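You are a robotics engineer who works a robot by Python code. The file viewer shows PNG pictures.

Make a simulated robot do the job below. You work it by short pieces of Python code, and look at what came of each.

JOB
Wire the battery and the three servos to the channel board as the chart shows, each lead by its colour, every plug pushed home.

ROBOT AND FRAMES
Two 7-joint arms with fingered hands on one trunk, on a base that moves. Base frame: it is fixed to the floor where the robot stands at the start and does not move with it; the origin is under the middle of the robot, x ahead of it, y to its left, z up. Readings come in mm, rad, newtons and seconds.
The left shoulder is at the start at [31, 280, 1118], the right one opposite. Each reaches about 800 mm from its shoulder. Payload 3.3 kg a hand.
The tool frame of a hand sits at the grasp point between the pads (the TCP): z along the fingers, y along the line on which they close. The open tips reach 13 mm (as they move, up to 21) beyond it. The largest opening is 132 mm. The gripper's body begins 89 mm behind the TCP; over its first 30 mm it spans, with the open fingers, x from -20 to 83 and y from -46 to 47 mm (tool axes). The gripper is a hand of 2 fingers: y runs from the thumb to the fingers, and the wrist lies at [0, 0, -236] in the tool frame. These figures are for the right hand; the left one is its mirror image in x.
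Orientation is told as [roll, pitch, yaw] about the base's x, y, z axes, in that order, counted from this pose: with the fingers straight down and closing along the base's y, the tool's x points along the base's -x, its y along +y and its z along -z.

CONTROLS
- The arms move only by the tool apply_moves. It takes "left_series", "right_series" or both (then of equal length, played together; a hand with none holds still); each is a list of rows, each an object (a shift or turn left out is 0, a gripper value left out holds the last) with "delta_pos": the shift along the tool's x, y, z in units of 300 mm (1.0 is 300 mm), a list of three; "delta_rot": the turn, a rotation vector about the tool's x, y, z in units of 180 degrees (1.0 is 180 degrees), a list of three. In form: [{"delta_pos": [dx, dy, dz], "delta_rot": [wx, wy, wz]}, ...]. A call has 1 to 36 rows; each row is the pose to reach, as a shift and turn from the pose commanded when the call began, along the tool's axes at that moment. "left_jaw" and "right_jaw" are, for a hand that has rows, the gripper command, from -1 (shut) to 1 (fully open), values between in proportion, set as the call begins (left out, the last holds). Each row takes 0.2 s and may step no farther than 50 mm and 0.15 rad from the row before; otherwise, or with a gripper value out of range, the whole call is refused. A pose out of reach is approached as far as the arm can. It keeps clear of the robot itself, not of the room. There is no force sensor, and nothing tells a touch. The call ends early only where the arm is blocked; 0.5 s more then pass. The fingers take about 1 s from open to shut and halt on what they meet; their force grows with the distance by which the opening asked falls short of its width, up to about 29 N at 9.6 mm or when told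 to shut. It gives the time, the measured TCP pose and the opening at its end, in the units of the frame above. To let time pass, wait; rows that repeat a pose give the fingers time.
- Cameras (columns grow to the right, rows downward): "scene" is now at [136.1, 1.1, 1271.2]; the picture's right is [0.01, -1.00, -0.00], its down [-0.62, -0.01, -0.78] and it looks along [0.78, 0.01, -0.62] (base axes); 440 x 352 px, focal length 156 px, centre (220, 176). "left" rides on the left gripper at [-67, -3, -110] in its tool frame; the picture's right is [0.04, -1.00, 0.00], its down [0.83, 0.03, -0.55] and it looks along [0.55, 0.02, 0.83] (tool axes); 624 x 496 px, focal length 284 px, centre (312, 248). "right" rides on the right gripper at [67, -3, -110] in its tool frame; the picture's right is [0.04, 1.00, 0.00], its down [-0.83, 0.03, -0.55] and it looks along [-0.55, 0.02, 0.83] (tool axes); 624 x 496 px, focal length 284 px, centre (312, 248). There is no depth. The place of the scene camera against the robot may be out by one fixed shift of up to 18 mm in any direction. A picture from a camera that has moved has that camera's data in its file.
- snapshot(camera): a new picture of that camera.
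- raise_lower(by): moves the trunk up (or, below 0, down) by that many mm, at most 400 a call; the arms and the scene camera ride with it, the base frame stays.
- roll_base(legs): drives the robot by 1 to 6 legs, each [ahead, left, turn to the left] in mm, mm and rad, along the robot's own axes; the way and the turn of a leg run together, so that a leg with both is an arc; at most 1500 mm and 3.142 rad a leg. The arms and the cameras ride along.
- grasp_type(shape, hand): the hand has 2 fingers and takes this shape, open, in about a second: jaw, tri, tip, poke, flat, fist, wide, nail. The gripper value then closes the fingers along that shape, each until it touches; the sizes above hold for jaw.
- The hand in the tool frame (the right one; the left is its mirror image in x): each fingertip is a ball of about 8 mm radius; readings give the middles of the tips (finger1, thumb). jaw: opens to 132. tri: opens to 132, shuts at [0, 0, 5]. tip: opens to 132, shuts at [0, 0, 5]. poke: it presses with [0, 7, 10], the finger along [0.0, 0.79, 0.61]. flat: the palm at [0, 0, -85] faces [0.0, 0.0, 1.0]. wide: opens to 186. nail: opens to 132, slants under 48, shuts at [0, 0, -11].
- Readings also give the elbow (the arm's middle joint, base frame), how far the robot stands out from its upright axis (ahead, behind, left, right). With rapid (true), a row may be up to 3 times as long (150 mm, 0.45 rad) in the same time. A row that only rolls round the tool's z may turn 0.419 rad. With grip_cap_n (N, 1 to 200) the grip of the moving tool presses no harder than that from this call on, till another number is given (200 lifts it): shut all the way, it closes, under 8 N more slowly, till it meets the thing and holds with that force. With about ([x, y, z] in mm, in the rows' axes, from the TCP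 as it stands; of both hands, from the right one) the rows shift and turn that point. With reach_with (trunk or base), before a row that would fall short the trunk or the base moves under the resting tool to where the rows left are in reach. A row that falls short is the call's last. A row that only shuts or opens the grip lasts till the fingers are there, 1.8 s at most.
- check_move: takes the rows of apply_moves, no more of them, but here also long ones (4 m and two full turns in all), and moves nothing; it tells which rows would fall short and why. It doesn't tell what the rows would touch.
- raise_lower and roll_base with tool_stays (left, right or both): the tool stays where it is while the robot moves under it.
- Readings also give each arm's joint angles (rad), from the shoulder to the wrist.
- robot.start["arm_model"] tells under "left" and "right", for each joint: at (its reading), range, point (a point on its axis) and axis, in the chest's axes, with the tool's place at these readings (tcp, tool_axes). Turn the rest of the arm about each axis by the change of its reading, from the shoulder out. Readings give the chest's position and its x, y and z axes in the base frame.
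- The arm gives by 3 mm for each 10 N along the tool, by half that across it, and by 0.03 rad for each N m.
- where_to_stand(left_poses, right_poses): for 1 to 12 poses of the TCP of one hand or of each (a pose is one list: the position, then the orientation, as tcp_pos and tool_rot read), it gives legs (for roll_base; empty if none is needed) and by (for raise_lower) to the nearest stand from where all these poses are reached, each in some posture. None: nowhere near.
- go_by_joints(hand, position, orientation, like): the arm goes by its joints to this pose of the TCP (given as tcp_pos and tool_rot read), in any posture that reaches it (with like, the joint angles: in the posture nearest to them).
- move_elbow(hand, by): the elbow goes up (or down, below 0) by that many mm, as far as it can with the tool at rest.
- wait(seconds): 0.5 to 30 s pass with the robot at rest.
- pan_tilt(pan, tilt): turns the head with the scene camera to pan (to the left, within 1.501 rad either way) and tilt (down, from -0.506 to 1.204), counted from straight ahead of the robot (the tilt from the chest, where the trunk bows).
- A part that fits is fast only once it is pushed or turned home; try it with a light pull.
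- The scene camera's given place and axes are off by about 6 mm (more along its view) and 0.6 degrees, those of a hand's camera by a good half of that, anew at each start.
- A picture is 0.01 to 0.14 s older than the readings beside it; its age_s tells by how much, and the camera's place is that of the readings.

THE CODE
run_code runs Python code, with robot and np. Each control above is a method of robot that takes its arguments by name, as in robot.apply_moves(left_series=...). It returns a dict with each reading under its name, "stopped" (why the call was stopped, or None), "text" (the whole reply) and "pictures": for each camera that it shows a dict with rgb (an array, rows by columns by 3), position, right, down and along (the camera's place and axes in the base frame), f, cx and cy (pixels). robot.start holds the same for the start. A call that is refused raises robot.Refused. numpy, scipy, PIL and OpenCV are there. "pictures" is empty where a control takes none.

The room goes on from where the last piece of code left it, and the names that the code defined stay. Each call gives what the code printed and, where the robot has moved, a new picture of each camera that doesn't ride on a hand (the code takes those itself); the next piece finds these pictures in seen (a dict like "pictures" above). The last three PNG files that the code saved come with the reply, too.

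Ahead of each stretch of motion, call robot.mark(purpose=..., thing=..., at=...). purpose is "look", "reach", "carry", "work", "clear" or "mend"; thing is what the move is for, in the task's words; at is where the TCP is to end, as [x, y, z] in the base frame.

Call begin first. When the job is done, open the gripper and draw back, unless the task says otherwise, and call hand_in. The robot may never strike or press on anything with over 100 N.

Request:
begin()

```text
The code runs in /workdir/runs/start0.
clock: 0.0
left_tcp_pos: [380.1, 153.1, 1043.4]
left_tool_rot: [0.001, 0.003, 0.0]
left_width: 132.1
left_shape: jaw
left_fingertips: [[1.0, 73.4, 5.7], [-0.3, -74.5, 4.0]]
left_joint angles: [2.45, 0.211, -1.902, 1.571, -1.461, 0.801, -1.874]
left_elbow: [232.0, 314.9, 1326.6]
right_tcp_pos: [378.4, -158.2, 1040.7]
right_tool_rot: [0.0, 0.003, 0.001]
right_width: 131.7
right_shape: jaw
right_fingertips: [[0.1, 73.5, 5.1], [0.1, -74.3, 5.4]]
right_joint angles: [2.45, 0.232, -1.897, 1.599, -1.461, 0.792, 1.276]
right_elbow: [230.9, -318.7, 1326.7]
trunk travel left (down, up): [-400.0, 361.0]
robot x, y, heading: [0.1, 0.5, 0.001]
stands out: [471.0, 280.0, 380.0, 386.0]
chest position: [15.1, -0.6, 1118.0]
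chest axes: [[0.9984, 0.0, -0.0558], [0.0, 1.0, 0.0], [0.0558, 0.0, 0.9984]]
head pan, tilt: [0.01, 0.667]
at 0 s; pictures: scene
```

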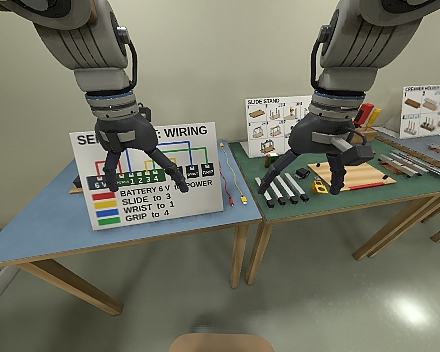

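```python
from PIL import Image
import numpy as np, os
print(robot.start.keys())
def save(p,name,scale=1):
    im=Image.fromarray(np.asarray(p['rgb']).astype(np.uint8))
    if scale!=1: im=im.resize((int(im.width*scale),int(im.height*scale)),Image.LANCZOS)
    im.save(name)
P={}
for c in ['scene','left','right']:
    r=robot.snapshot(camera=c)
    p=r['pictures'][c]; P[c]=p
    print(c,{k:v for k,v in p.items() if k!='rgb'})
    save(p,c+'.png',3 if c=='scene' else 2)
print(robot.start['arm_model'])
print(r['text'])
```

```text
dict_keys(['stopped', 'text', 'clock', 'left_tcp_pos', 'left_tool_rot', 'left_width', 'left_shape', 'left_fingertips', 'left_joint angles', 'left_elbow', 'right_tcp_pos', 'right_tool_rot', 'right_width', 'right_shape', 'right_fingertips', 'right_joint angles', 'right_elbow', 'trunk travel left (down, up)', 'robot x, y, heading', 'stands out', 'chest position', 'chest axes', 'head pan, tilt', 'pictures', 'arm_model'])
scene {'position': array([1.3610e+02, 1.1000e+00, 1.2712e+03]), 'right': array([ 1.130e-02, -9.999e-01, -1.000e-04]), 'down': array([-0.6218, -0.0069, -0.7832]), 'along': array([ 0.7831,  0.0089, -0.6218]), 'f': 156.5, 'cx': 220.0, 'cy': 176.0, 'age_s': 0.037}
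left {'position': array([ 447.5,  149.9, 1153.8]), 'right': array([-0.0408, -0.9992,  0.0014]), 'down': array([-0.8315,  0.0347,  0.5544]), 'along': array([-0.5539,  0.0215, -0.8323]), 'f': 283.7, 'cx': 312.0, 'cy': 248.0, 'age_s': 0.026}
right {'position': array([ 309.7, -162.3, 1152.1]), 'right': array([-4.050e-02,  9.992e-01, -9.000e-04]), 'down': array([0.8338, 0.0343, 0.551 ]), 'along': array([ 0.5507,  0.0216, -0.8345]), 'f': 283.7, 'cx': 312.0, 'cy': 248.0, 'age_s': 0.037}
{'left': {'at': [2.45097, 0.21049, -1.90241, 1.57167, -1.46102, 0.80163, -1.87483], 'range': [[-1.15192, 2.96706], [-0.40143, 2.56563], [-2.56563, 2.56563], [0.03491, 2.51327], [-1.46608, 1.46608], [-2.00713, 2.00713], [-3.00197, 3.00197]], 'point': [[15.7, 214.2, 0.8], [15.7, 280.3, 0.8], [69.9, 298.5, 66.8], [206.9, 315.0, 219.5], [299.0, 137.7, 230.1], [350.4, 153.0, 183.8], [353.6, 153.0, 128.9]], 'axis': [[0.0, -1.0, 0.0], [-0.7733, 0.0, 0.6341], [-0.6201, -0.209, -0.7562], [0.688, 0.3184, -0.6521], [-0.6204, -0.2082, -0.7562], [-0.299, 0.9541, -0.0175], [-0.0587, -0.0001, 0.9983]], 'slides': [False, False, False, False, False, False, False], 'tcp': [364.2, 153.0, -52.1], 'tool_axes': [[-0.9983, -0.0001, -0.0587], [-0.0001, 1.0, 0.0001], [0.0587, 0.0001, -0.9983]]}, 'right': {'at': [2.45009, 0.23178, -1.89682, 1.59872, -1.46102, 0.79325, 1.27531], 'range': [[-1.15192, 2.96706], [-0.40143, 2.56563], [-2.56563, 2.56563], [0.03491, 2.51327], [-1.46608, 1.46608], [-2.00713, 2.00713], [-3.00197, 3.00197]], 'point': [[15.7, -214.1, 0.8], [15.7, -280.2, 0.8], [69.6, -300.2, 66.5], [206.5, -321.0, 218.8], [297.2, -143.0, 228.9], [348.3, -157.7, 182.2], [351.5, -157.8, 127.3]], 'axis': [[0.0, -1.0, 0.0], [0.7727, 0.0, -0.6347], [0.6177, -0.2297, 0.7521], [-0.6853, 0.3118, 0.6581], [0.6283, -0.2038,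 0.7508], [0.2909, 0.9566, 0.0163], [0.0585, -0.0008, -0.9983]], 'slides': [False, False, False, False, False, False, False], 'tcp': [362.1, -157.9, -53.7], 'tool_axes': [[-0.9983, 0.0001, -0.0585], [0.0002, 1.0, -0.0008], [0.0585, -0.0008, -0.9983]]}}
taken
at 0 s; pictures: scene.png, left.png, right.png
```

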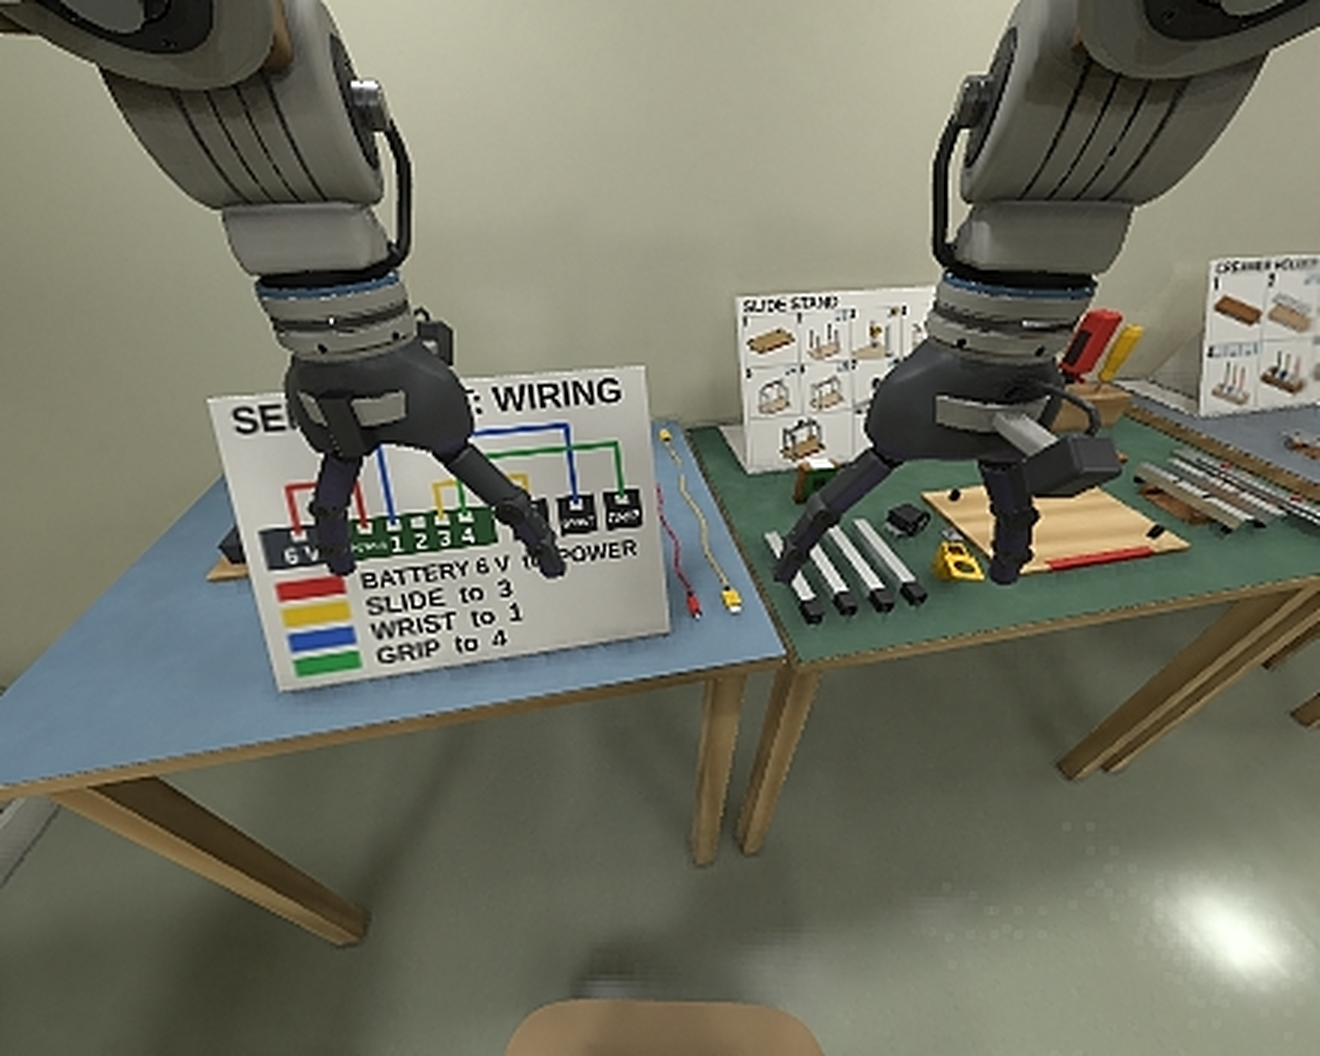

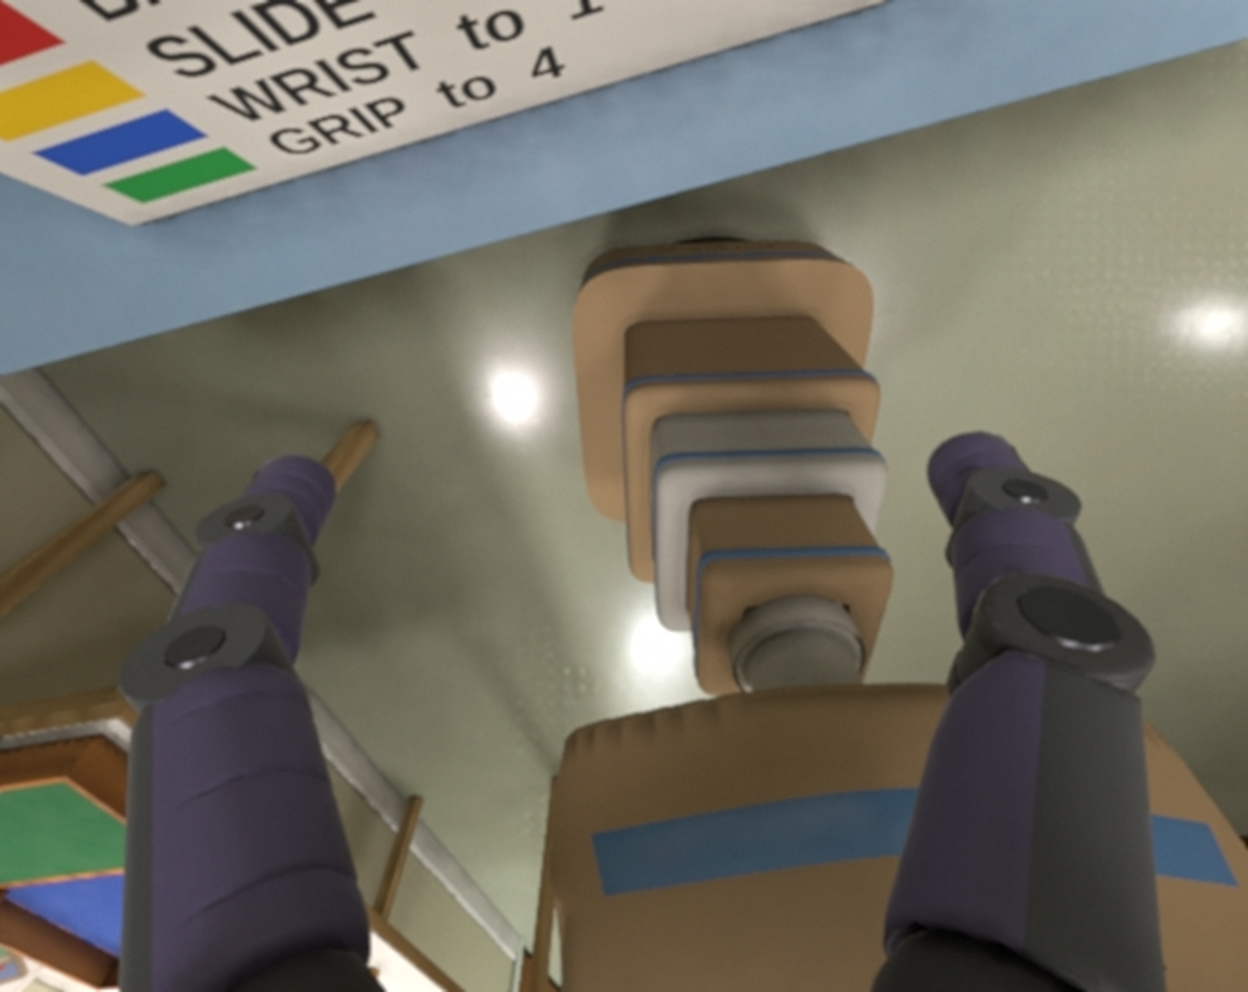

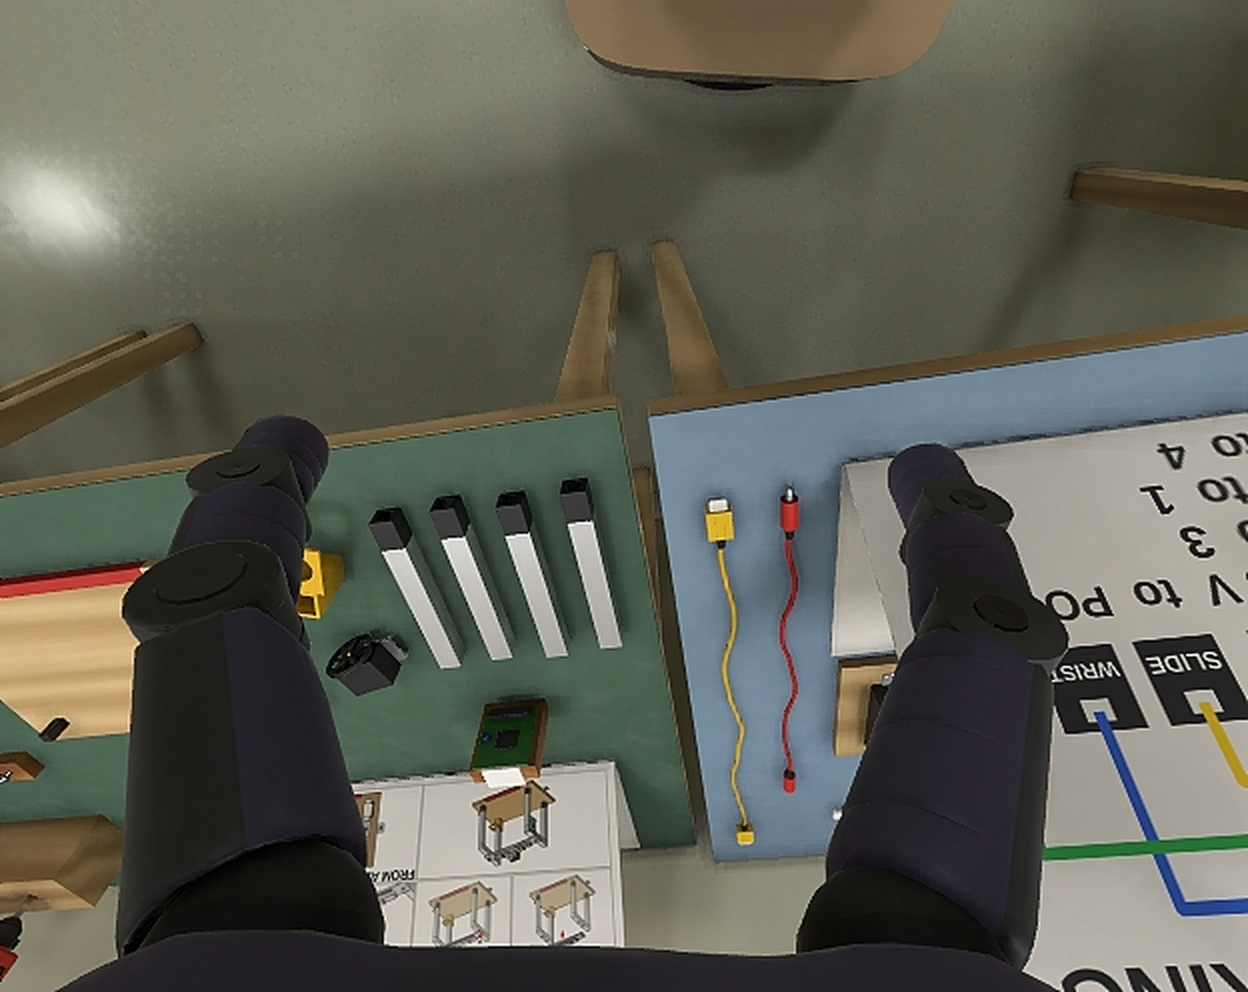

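```python
def ray(p,u,v):
    d=np.array(p['along'])+np.array(p['right'])*(u-p['cx'])/p['f']+np.array(p['down'])*(v-p['cy'])/p['f']
    return np.array(p['position'],float),d/np.linalg.norm(d)
def tri(*obs):
    A=np.zeros((3,3));b=np.zeros(3);rs=[]
    for p,u,v in obs:
        o,d=ray(p,u,v);M=np.eye(3)-np.outer(d,d);A+=M;b+=M@o;rs.append((o,M))
    x=np.linalg.solve(A,b)
    return x.round(1),[round(float(np.linalg.norm(M@(x-o))),1) for o,M in rs]
def onz(p,u,v,z):
    o,d=ray(p,u,v);return (o+d*(z-o[2])/d[2]).round(1)
def proj(p,x):
    q=np.array(x,float)-p['position']
    return np.array([p['cx']+p['f']*(q@p['right'])/(q@p['along']),p['cy']+p['f']*(q@p['down'])/(q@p['along'])])
S=P['scene'];R_=P['right'];L_=P['left']
print('corner',tri((S,785/3,655/3),(R_,650/2,413/2)))
print('yellow',tri((S,732/3,600/3),(R_,719/2,525/2)))
print('yellow far',tri((S,666/3,436/3),(R_,745/2,833/2)))
print('red',tri((S,694/3,603/3),(R_,790/2,515/2)))
print('chart BR',tri((S,668/3,632/3),(R_,846/2,463/2)))
print('chart BL',tri((S,281/3,691/3),(L_,135/2,224/2)))
print('far corner',tri((S,680/3,422/3),(R_,716/2,861/2)))
print('leg',tri((S,705/3,864/3),(R_,665/2,243/2)))
```

```text
corner (array([ 464.5, -138.7,  824.8]), [2.3, 2.3])
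yellow (array([545.2, -85.7, 829.8]), [0.9, 0.9])
yellow far (array([ 9.708e+02, -8.000e-01,  8.340e+02]), [4.8, 4.8])
red (array([534.4, -37.6, 832.9]), [2.7, 2.7])
chart BR (array([496.5,  -5.2, 823.7]), [2.4, 2.4])
chart BL (array([412.2, 404.4, 829.4]), [0.8, 0.8])
far corner (array([1015.5,  -28.9,  843. ]), [4.2, 4.2])
leg (array([479.4, -88. ,  87.9]), [4.7, 4.7])
at 0 s; pictures: none, as the robot has not moved
```

```python
for u,v in [(0,885),(57,825),(0,690),(10,683)]:
    print('S floor',onz(S,u/3,v/3,0))
for u,v in [(35,370),(300,690),(525,950),(370,425),(155,480),(415,800)]:
    print('L floor',onz(L_,u/2,v/2,0))
for n,u,v in [('frontleft',0,785),('left edge',0,690),('left edge2',222,478),('far',655,420),('far r',683,422),('base l',208,578),('green fl',795,662),('green fr',1320,575),('green bl',688,430)]:
    print(n,onz(S,u/3,v/3,825))
for n,u,v in [('base',838,660),('base',836,757),('chart foot',832,656),('chart',846,463),('white',836,815),('red far',790,781),('yel far',745,833),('far corner',716,861)]:
    print(n,onz(R_,u/2,v/2,828))
print('leg',onz(S,345/3,940/3,0),onz(S,705/3,864/3,0),onz(R_,665/2,243/2,0),onz(R_,1075/2,183/2,0))
Image.fromarray(S['rgb']).crop((50,110,260,240)).resize((1470,910),Image.BICUBIC).save('a.png')
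Image.fromarray(R_['rgb']).crop((320,220,480,440)).resize((960,1320),Image.BICUBIC).rotate(180).save('b.png')
```

```text
S floor [ 443.6 1472.9    0. ]
S floor [ 563.1 1467.6    0. ]
S floor [ 923.8 2013.8    0. ]
S floor [ 948.  2009.9    0. ]
L floor [  53.3 1417.2    0. ]
L floor [-1013.5  1232.7     0. ]
L floor [-3148.2   813.2     0. ]
L floor [-104.4  743.8    0. ]
L floor [-227.5 1300.1    0. ]
L floor [-1672.3  1028.8     0. ]
frontleft [317.4 600.4 825. ]
left edge [412.6 707.6 825. ]
left edge2 [831.4 782.3 825. ]
far [1071.7   22.5  825. ]
far r [1062.7  -37.5  825. ]
base l [582.9 615.4 825. ]
green fl [ 457.5 -147.   825. ]
green fr [ 605.5 -889.2  825. ]
green bl [1025.5  -46.9  825. ]
base [682.2  33.6 828. ]
base [822.1  66.7 828. ]
chart foot [677.5  27.3 828. ]
chart [491.5  -8.8 828. ]
white [929.6  93.4 828. ]
red far [865.9  30.  828. ]
yel far [9.722e+02 6.000e-01 8.280e+02]
far corner [1039.   -23.5  828. ]
leg [359.3 655.3   0. ] [500.8 -97.7   0. ] [497.4 -78.6   0. ] [368.9 643.6   0. ]
at 0 s; pictures: a.png, b.png
```

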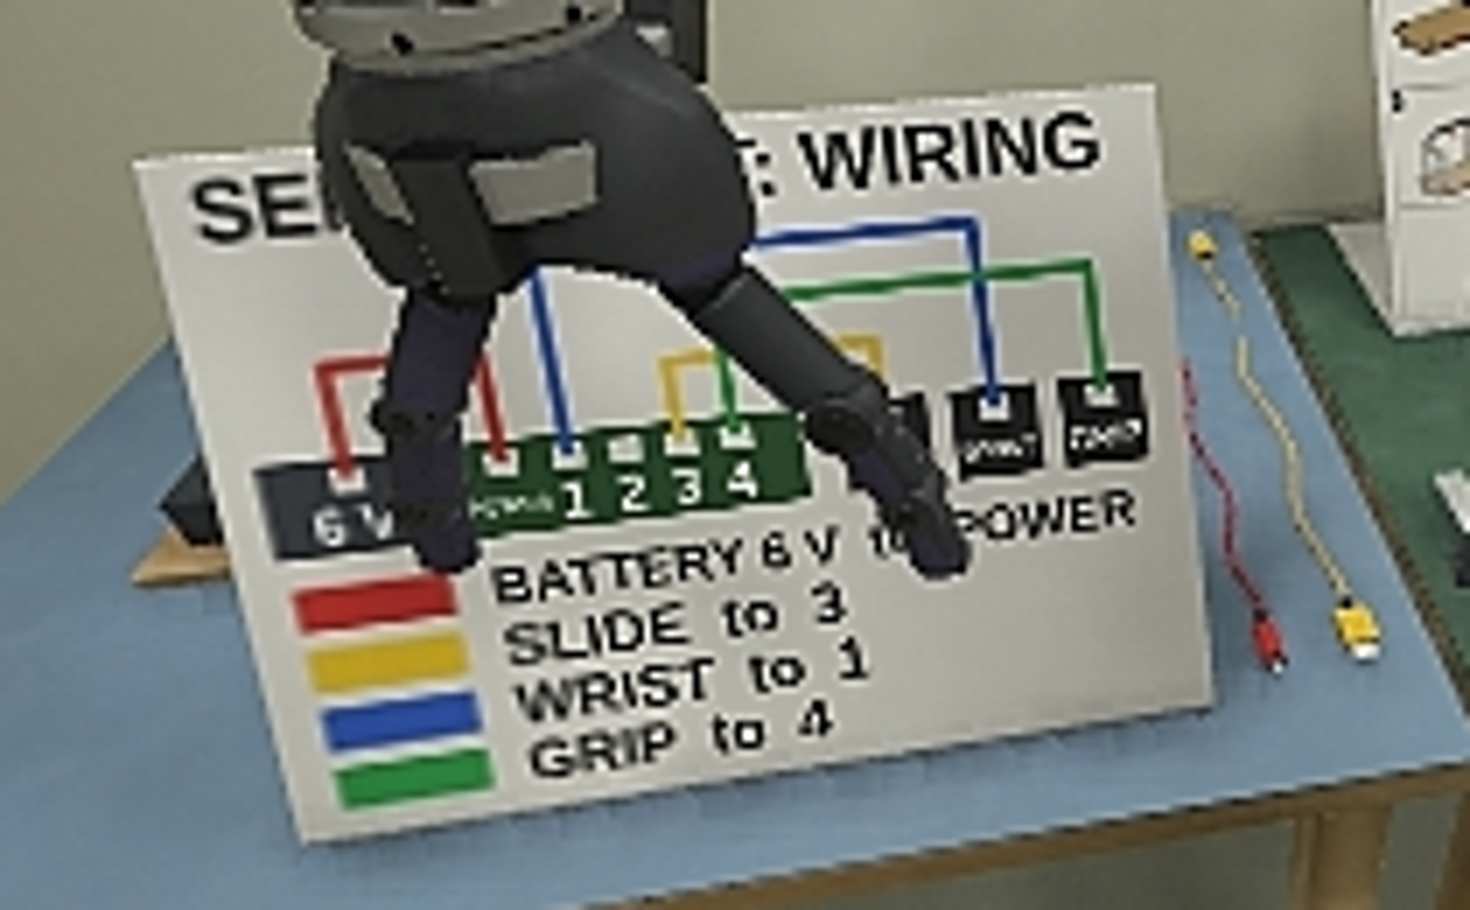

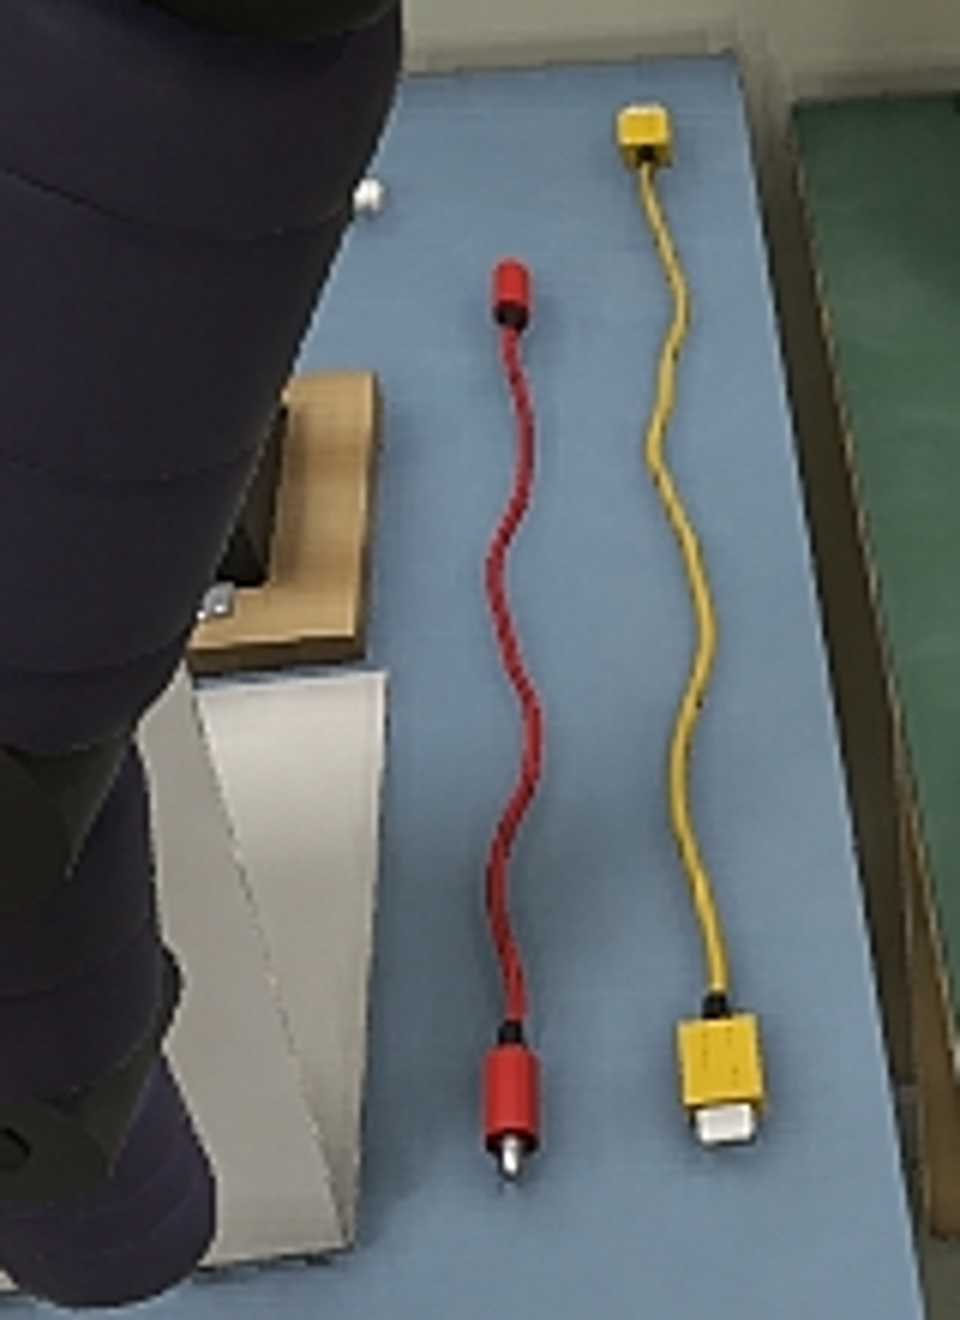

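```python
robot.mark(purpose='look',thing='channel board',at=[380,153,1393])
r=robot.raise_lower(by=350)
print(r['text'])
for c in ['scene','right']:
    p=robot.snapshot(camera=c)['pictures'][c]; P[c+'1']=p
    save(p,c+'.png',3 if c=='scene' else 2)
```

```text
clock: 4.8
left_tcp_pos: [380.5, 153.3, 1393.0]
left_tool_rot: [0.001, 0.003, 0.0]
left_width: 132.1
left_shape: jaw
left_fingertips: [[1.0, 73.4, 5.7], [-0.3, -74.5, 4.0]]
left_joint angles: [2.391, 0.187, -1.937, 1.513, -1.459, 0.808, -1.923]
left_elbow: [226.6, 308.4, 1674.7]
right_tcp_pos: [378.9, -157.5, 1391.0]
right_tool_rot: [0.0, 0.003, 0.001]
right_width: 131.7
right_shape: jaw
right_fingertips: [[0.1, 73.5, 5.1], [0.1, -74.3, 5.4]]
right_joint angles: [2.389, 0.208, -1.927, 1.541, -1.461, 0.798, 1.229]
right_elbow: [226.7, -314.8, 1672.7]
trunk travel left (down, up): [-750.0, 11.0]
robot x, y, heading: [0.1, 0.5, 0.001]
stands out: [472.0, 280.0, 375.0, 381.0]
chest position: [4.2, 0.4, 1468.6]
chest axes: [[1.0, 0.0, -0.0033], [0.0, 1.0, 0.0], [0.0033, 0.0, 1.0]]
head pan, tilt: [0.01, 0.667]
at 5 s; pictures: scene, scene.png, right.png
```

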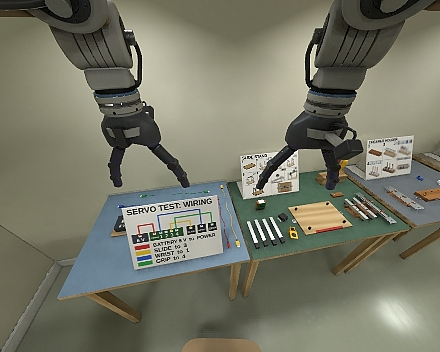

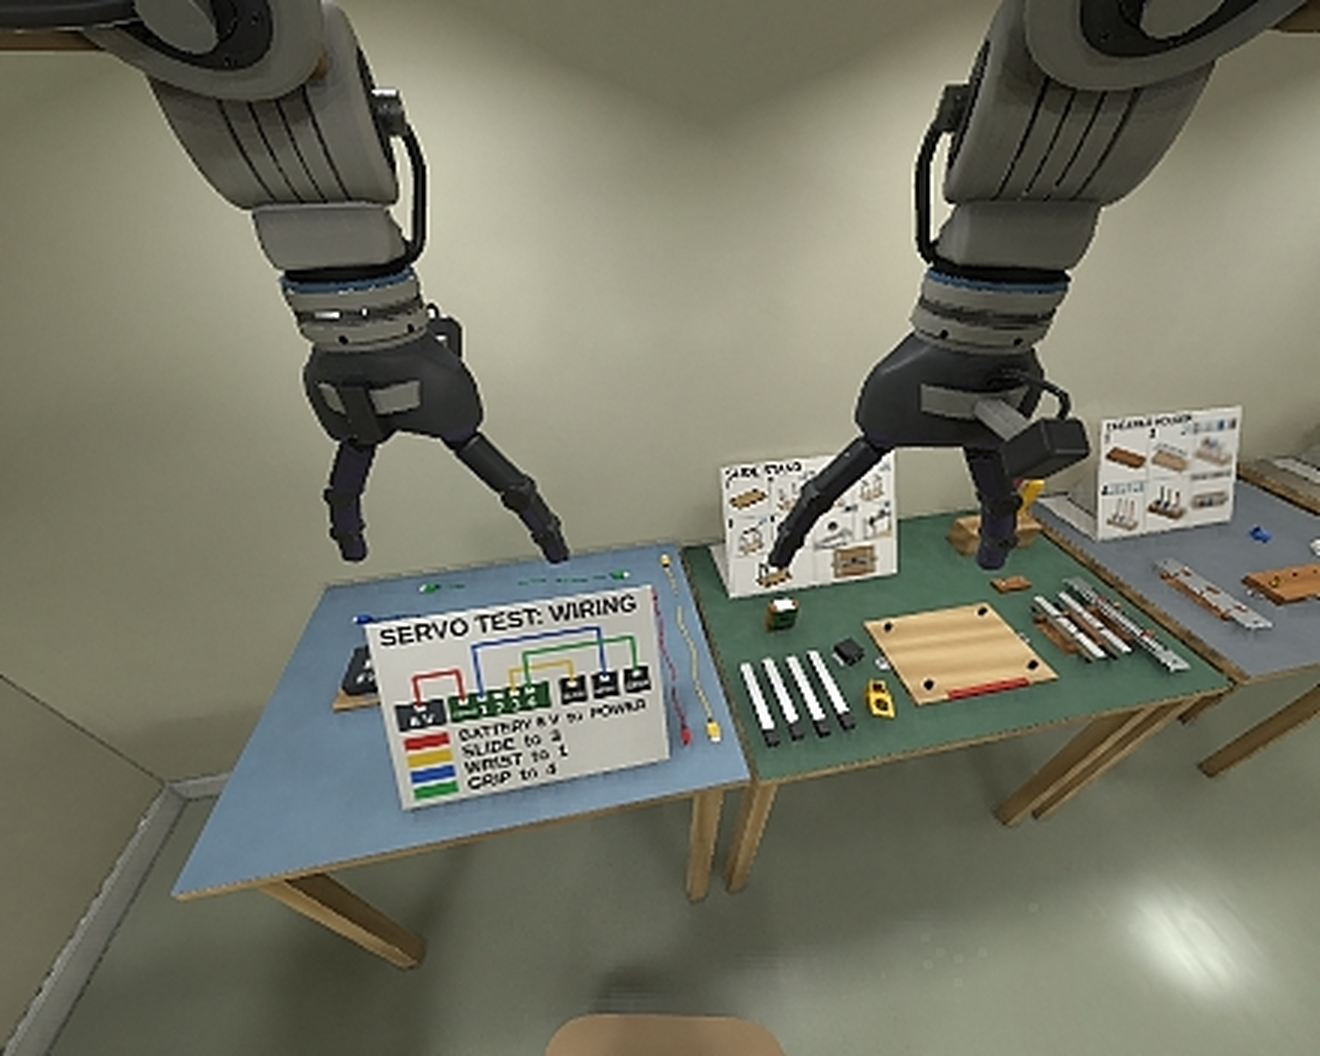

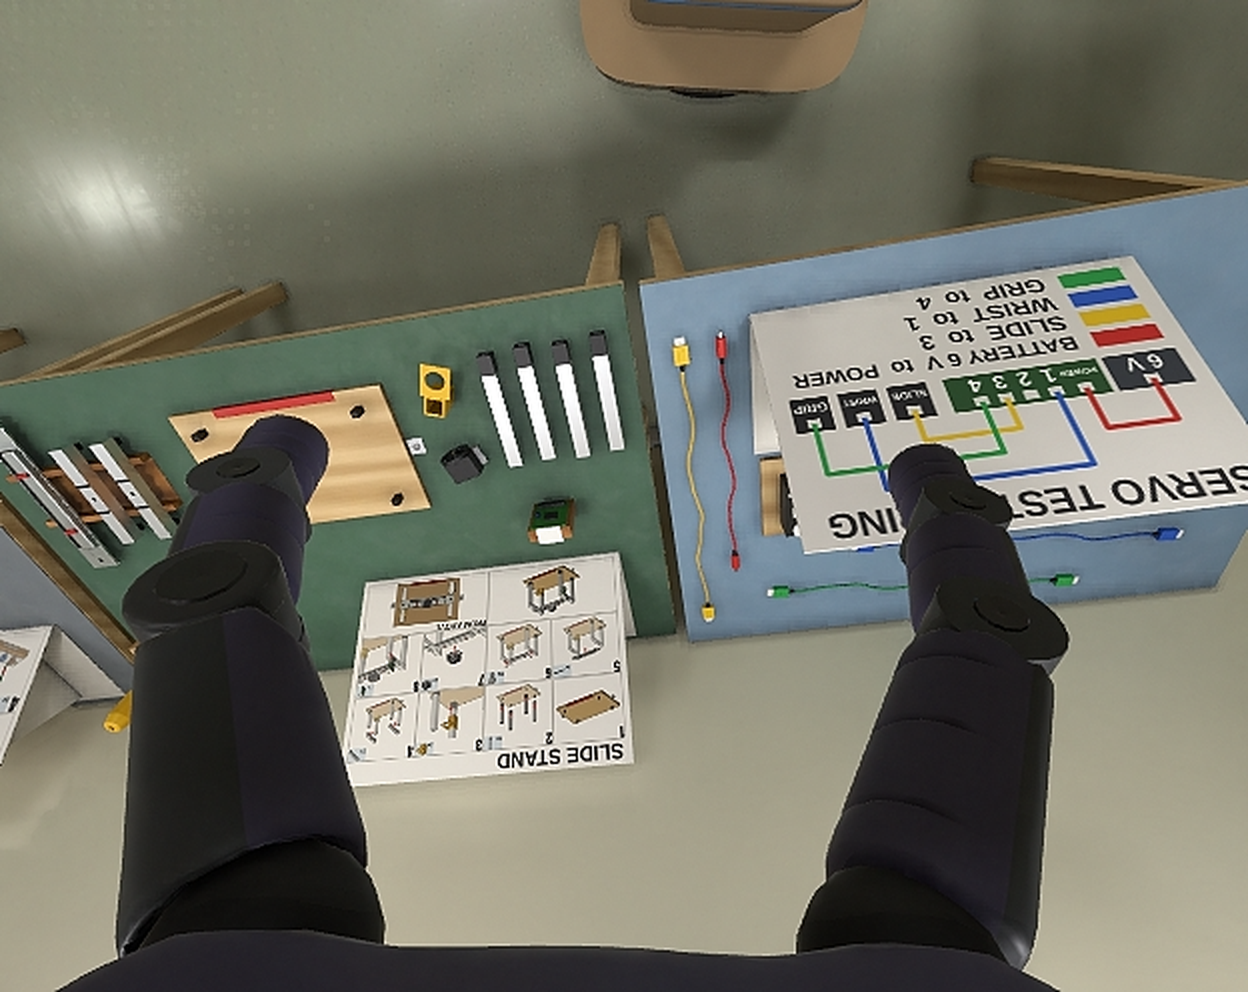

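```python
S1=P['scene1'];R1=P['right1']
print('corner',tri((S,785/3,655/3),(R_,650/2,413/2),(S1,749/3,779/3),(R1,640/2,285/2)))
print('chart TR',tri((S,645/3,367/3),(S1,652/3,586/3),(R1,804/2,553/2)))
print('chart TL',tri((S,208/3,398/3),(S1,365/3,625/3)))
print('chart BR',tri((S,668/3,632/3),(R_,846/2,463/2),(S1,668/3,757/3),(R1,751/2,316/2)))
print('chart BL',tri((S,281/3,691/3),(L_,135/2,224/2),(S1,403/3,811/3),(R1,1131/2,257/2)))
print('far corner',tri((R_,716/2,861/2),(R1,691/2,641/2),(S1,676/3,541/3)))
print('far left corner',tri((R1,1215/2,588/2),(S1,326/3,586/3)))
print('front left',onz(S1,172/3,892/3,825))
print('green',tri((R1,780/2,592/2),(S1,618/3,575/3)),tri((R1,1065/2,580/2),(S1,428/3,588/3)))
print('blue',tri((R1,1168/2,534/2),(S1,363/3,620/3)))
print('yellow',tri((R_,719/2,525/2),(R1,681/2,355/2)),tri((R_,745/2,833/2),(R1,708/2,610/2)))
print('wall corner',onz(S1,185/3,798/3,0),onz(S1,45/3,1056/3,0))
print('base',onz(S1,333/3,708/3,835), onz(R1,705/2,92/2,250), tri((R_,730/2,82/2),(R1,705/2,92/2)))
```

```text
corner (array([ 465.9, -138.7,  824.7]), [1.5, 3.3, 2.2, 1.5])
chart TR (array([ 639.2,   20.5, 1092.1]), [2.6, 1.8, 2.7])
chart TL (array([ 558. ,  433.2, 1091. ]), [1.9, 1.9])
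chart BR (array([496.9,  -5.9, 825.9]), [1.7, 3.8, 4.6, 1.7])
chart BL (array([412.1, 402.4, 831.1]), [1.0, 1.4, 1.9, 1.2])
far corner (array([1053.5,  -22.6,  827.2]), [5.4, 7.0, 11.5])
far left corner (array([880.1, 783.3, 841. ]), [0.2, 0.2])
front left [308.4 677.3 825. ]
green (array([920.2, 109.1, 840.7]), [2.8, 2.8]) (array([876. , 544.7, 839.6]), [1.0, 1.0])
blue (array([773.5, 639.6, 849.2]), [0.6, 0.6])
yellow (array([546.8, -83.8, 825.5]), [1.4, 1.4]) (array([973.6,   1.9, 827.2]), [0.9, 0.9])
wall corner [ 747.5 1538.9    0. ] [ 195.6 1416.1    0. ]
base [579.  600.9 835. ] [260.8 -18.6 250. ] (array([249. ,  11.8, -20.1]), [1.2, 1.2])
at 5 s; pictures: none, as the robot has not moved
```

```python
L1=robot.snapshot(camera='left')['pictures']['left'];save(L1,'left.png',2)
A=0.198
O=np.array([465.9,-138.7,0]);U=np.array([np.cos(A),np.sin(A),0]);V=np.array([-np.sin(A),np.cos(A),0]);Z=np.array([0,0,1.])
TB=np.array([U,V,Z]).T
def T(x): return (TB.T@(np.array(x,float)-O)).round(1)
def B(t): return O+TB@np.array(t,float)
for n,x in dict(TR=[639.2,20.5,1092],TL=[558,433,1091],BL=[412,402,828],g1=[920,109,840],g2=[876,545,840],b=[773,640,849],y=[547,-84,826],y2=[974,2,827],leg=[497,-85,0],leg2=[364,650,0],rob=[0,0,0],fl=[308,677,825]).items(): print(n,T(x))
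for pose in [[*B([318,450,890]),0,0,A],[*B([537,589,835]),0,0,A],[*B([455,702,835]),0,0,A]]:
    print(robot.where_to_stand(left_poses=[pose])['text'])
```

```text
TR [ 201.2  122.  1092. ]
TL [ 202.8  542.4 1091. ]
BL [ 53.5 540.7 828. ]
g1 [494.  153.5 840. ]
g2 [536.6 589.7 840. ]
b [454.3 703.1 849. ]
y [ 90.3  37.7 826. ]
y2 [525.8  38.  827. ]
leg [41.1 46.5  0. ]
leg2 [ 55.2 793.3   0. ]
rob [-429.5  227.6    0. ]
fl [  5.6 830.8 825. ]
legs: [[225.0, 75.0, 0.0]]
by: -300.0
legs: [[225.0, 225.0, 0.0], [0.0, 0.0, -1.047]]
by: -300.0
legs: [[300.0, 300.0, 0.0]]
by: -400.0
at 5 s; pictures: scene, left.png
```

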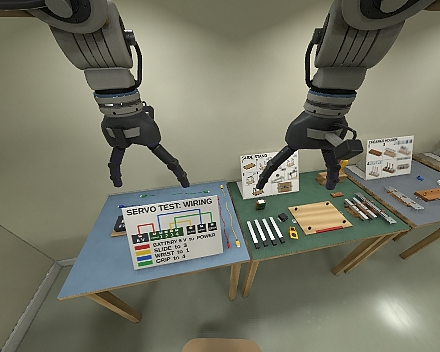

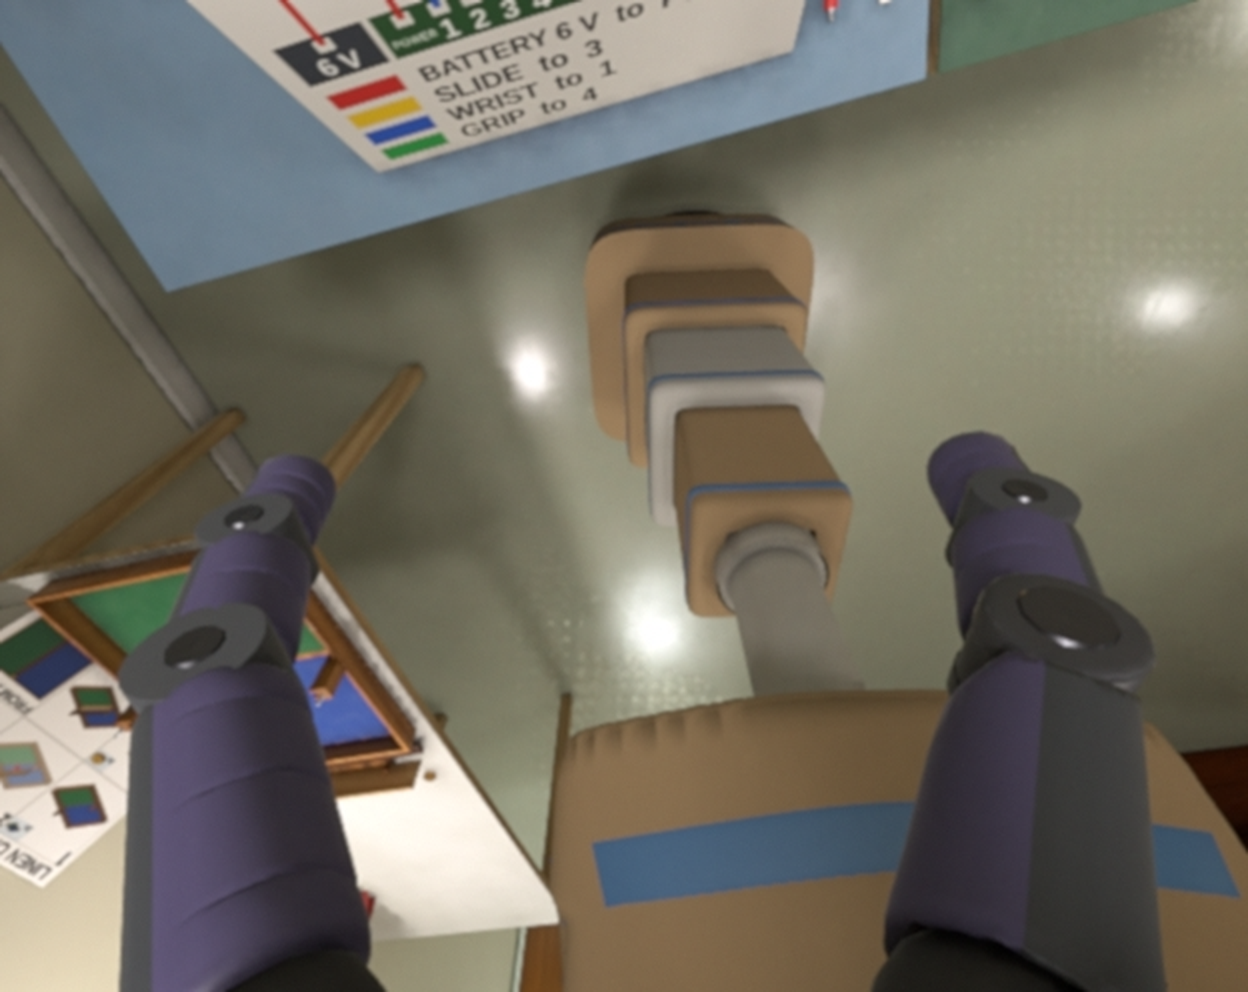

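```python
def sym(p,a,b):
    o,d1=ray(p,a[0]/2,a[1]/2);_,d2=ray(p,b[0]/2,b[1]/2)
    d1=d1/-d1[2];d2=d2/-d2[2]
    h=-2*o[1]/(d1[1]+d2[1])
    return (o+h*d1).round(),(o+h*d2).round()
print('base',sym(L1,(586,275),(813,262)), sym(L1,(605,235),(795,226)))
print('s1',sym(L1,(626,310),(806,305)))
print('s2',sym(L1,(650,383),(823,378)))
print('s3',sym(L1,(688,493),(849,489)))
print('base0',sym(L_,(574,310),(873,295)))
print('s1',sym(L_,(624,387),(878,380)))
print('s2',sym(L_,(656,463),(886,458)))
print('s3',sym(L_,(700,560),(890,556)))
print('chest',tri((L_,597/2,835/2),(L1,596/2,843/2)))
for z in [150,200,250,300]: print(z,onz(L1,700/2,224/2,z),onz(L_,720/2,260/2,z),onz(L1,586/2,280/2,z),onz(L1,813/2,265/2,z))
```

```text
base (array([167., 245., 206.]), array([ 173., -245.,  206.])) (array([244., 200., 199.]), array([ 245., -200.,  199.]))
s1 (array([164., 159., 482.]), array([ 160., -159.,  482.]))
s2 (array([123., 126., 719.]), array([ 121., -126.,  719.]))
s3 (array([ 86.,  92., 958.]), array([ 84., -92., 958.]))
base0 (array([192., 240., 219.]), array([ 195., -240.,  219.]))
s1 (array([163., 161., 476.]), array([ 159., -161.,  476.]))
s2 (array([128., 127., 610.]), array([ 124., -127.,  610.]))
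s3 (array([ 91.,  91., 734.]), array([ 89., -91., 734.]))
chest (array([27201. , -2156.4, 13940.2]), [16.1, 16.1])
150 [249.8  -6.1 150. ] [244.5  -3.1 150. ] [143.5 250.4 150. ] [ 155.  -263.6  150. ]
200 [257.1  -0.3 200. ] [254.6   4.5 200. ] [154.7 246.7 200. ] [ 165.9 -248.3  200. ]
250 [264.4   5.5 250. ] [264.7  12.1 250. ] [166.  243.1 250. ] [ 176.7 -232.9  250. ]
300 [271.7  11.3 300. ] [274.8  19.7 300. ] [177.2 239.4 300. ] [ 187.5 -217.6  300. ]
at 5 s; pictures: none, as the robot has not moved
```

```python
def leg_to(r,tgt,head):
    x,y,h=r['robot x, y, heading']
    th=head-h
    dv=np.array(tgt[:2])-[x,y]
    a=h+th/2
    Rm=np.array([[np.cos(a),np.sin(a)],[-np.sin(a),np.cos(a)]])
    s=1 if abs(th)<1e-6 else np.sin(th/2)/(th/2)
    l=Rm@dv/s
    return [float(l[0]),float(l[1]),float(th)]
tgt=B([-155,400,0])
lg=leg_to(r,tgt,A);print(tgt,lg)
robot.mark(purpose='reach',thing='channel board',at=list(B([225,553,1393])))
r=robot.roll_base(legs=[lg])
print(r['text'])
for c in ['scene','left','right']:
    p=robot.snapshot(camera=c)['pictures'][c]; P[c+'2']=p
    save(p,c+'.png',3 if c=='scene' else 2)
print(T([*r['robot x, y, heading'][:2],0]))
```

```text
[235.24487616 222.99491819   0.        ] [256.49814006483734, 198.35671600704916, 0.197]
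clock: 7.6
left_tcp_pos: [579.0, 449.4, 1394.9]
left_tool_rot: [0.0, 0.0, 0.201]
left_width: 132.1
left_shape: jaw
left_fingertips: [[1.0, 73.4, 5.7], [-0.3, -74.5, 4.0]]
left_joint angles: [2.393, 0.187, -1.936, 1.515, -1.461, 0.81, -1.922]
left_elbow: [397.8, 570.9, 1675.0]
right_tcp_pos: [639.7, 144.2, 1393.9]
right_tool_rot: [-0.001, -0.001, 0.201]
right_width: 131.7
right_shape: jaw
right_fingertips: [[0.1, 73.5, 5.1], [0.1, -74.3, 5.4]]
right_joint angles: [2.391, 0.209, -1.927, 1.543, -1.463, 0.799, 1.229]
right_elbow: [523.3, -38.7, 1675.9]
trunk travel left (down, up): [-750.0, 11.0]
robot x, y, heading: [235.7, 224.0, 0.202]
stands out: [470.0, 286.0, 374.0, 382.0]
chest position: [241.9, 223.4, 1468.6]
chest axes: [[0.98, 0.1989, -0.0026], [-0.1989, 0.98, 0.0009], [0.0027, -0.0003, 1.0]]
head pan, tilt: [0.01, 0.667]
[-154.4  400.9    0. ]
at 8 s; pictures: scene, scene.png, left.png, right.png
```

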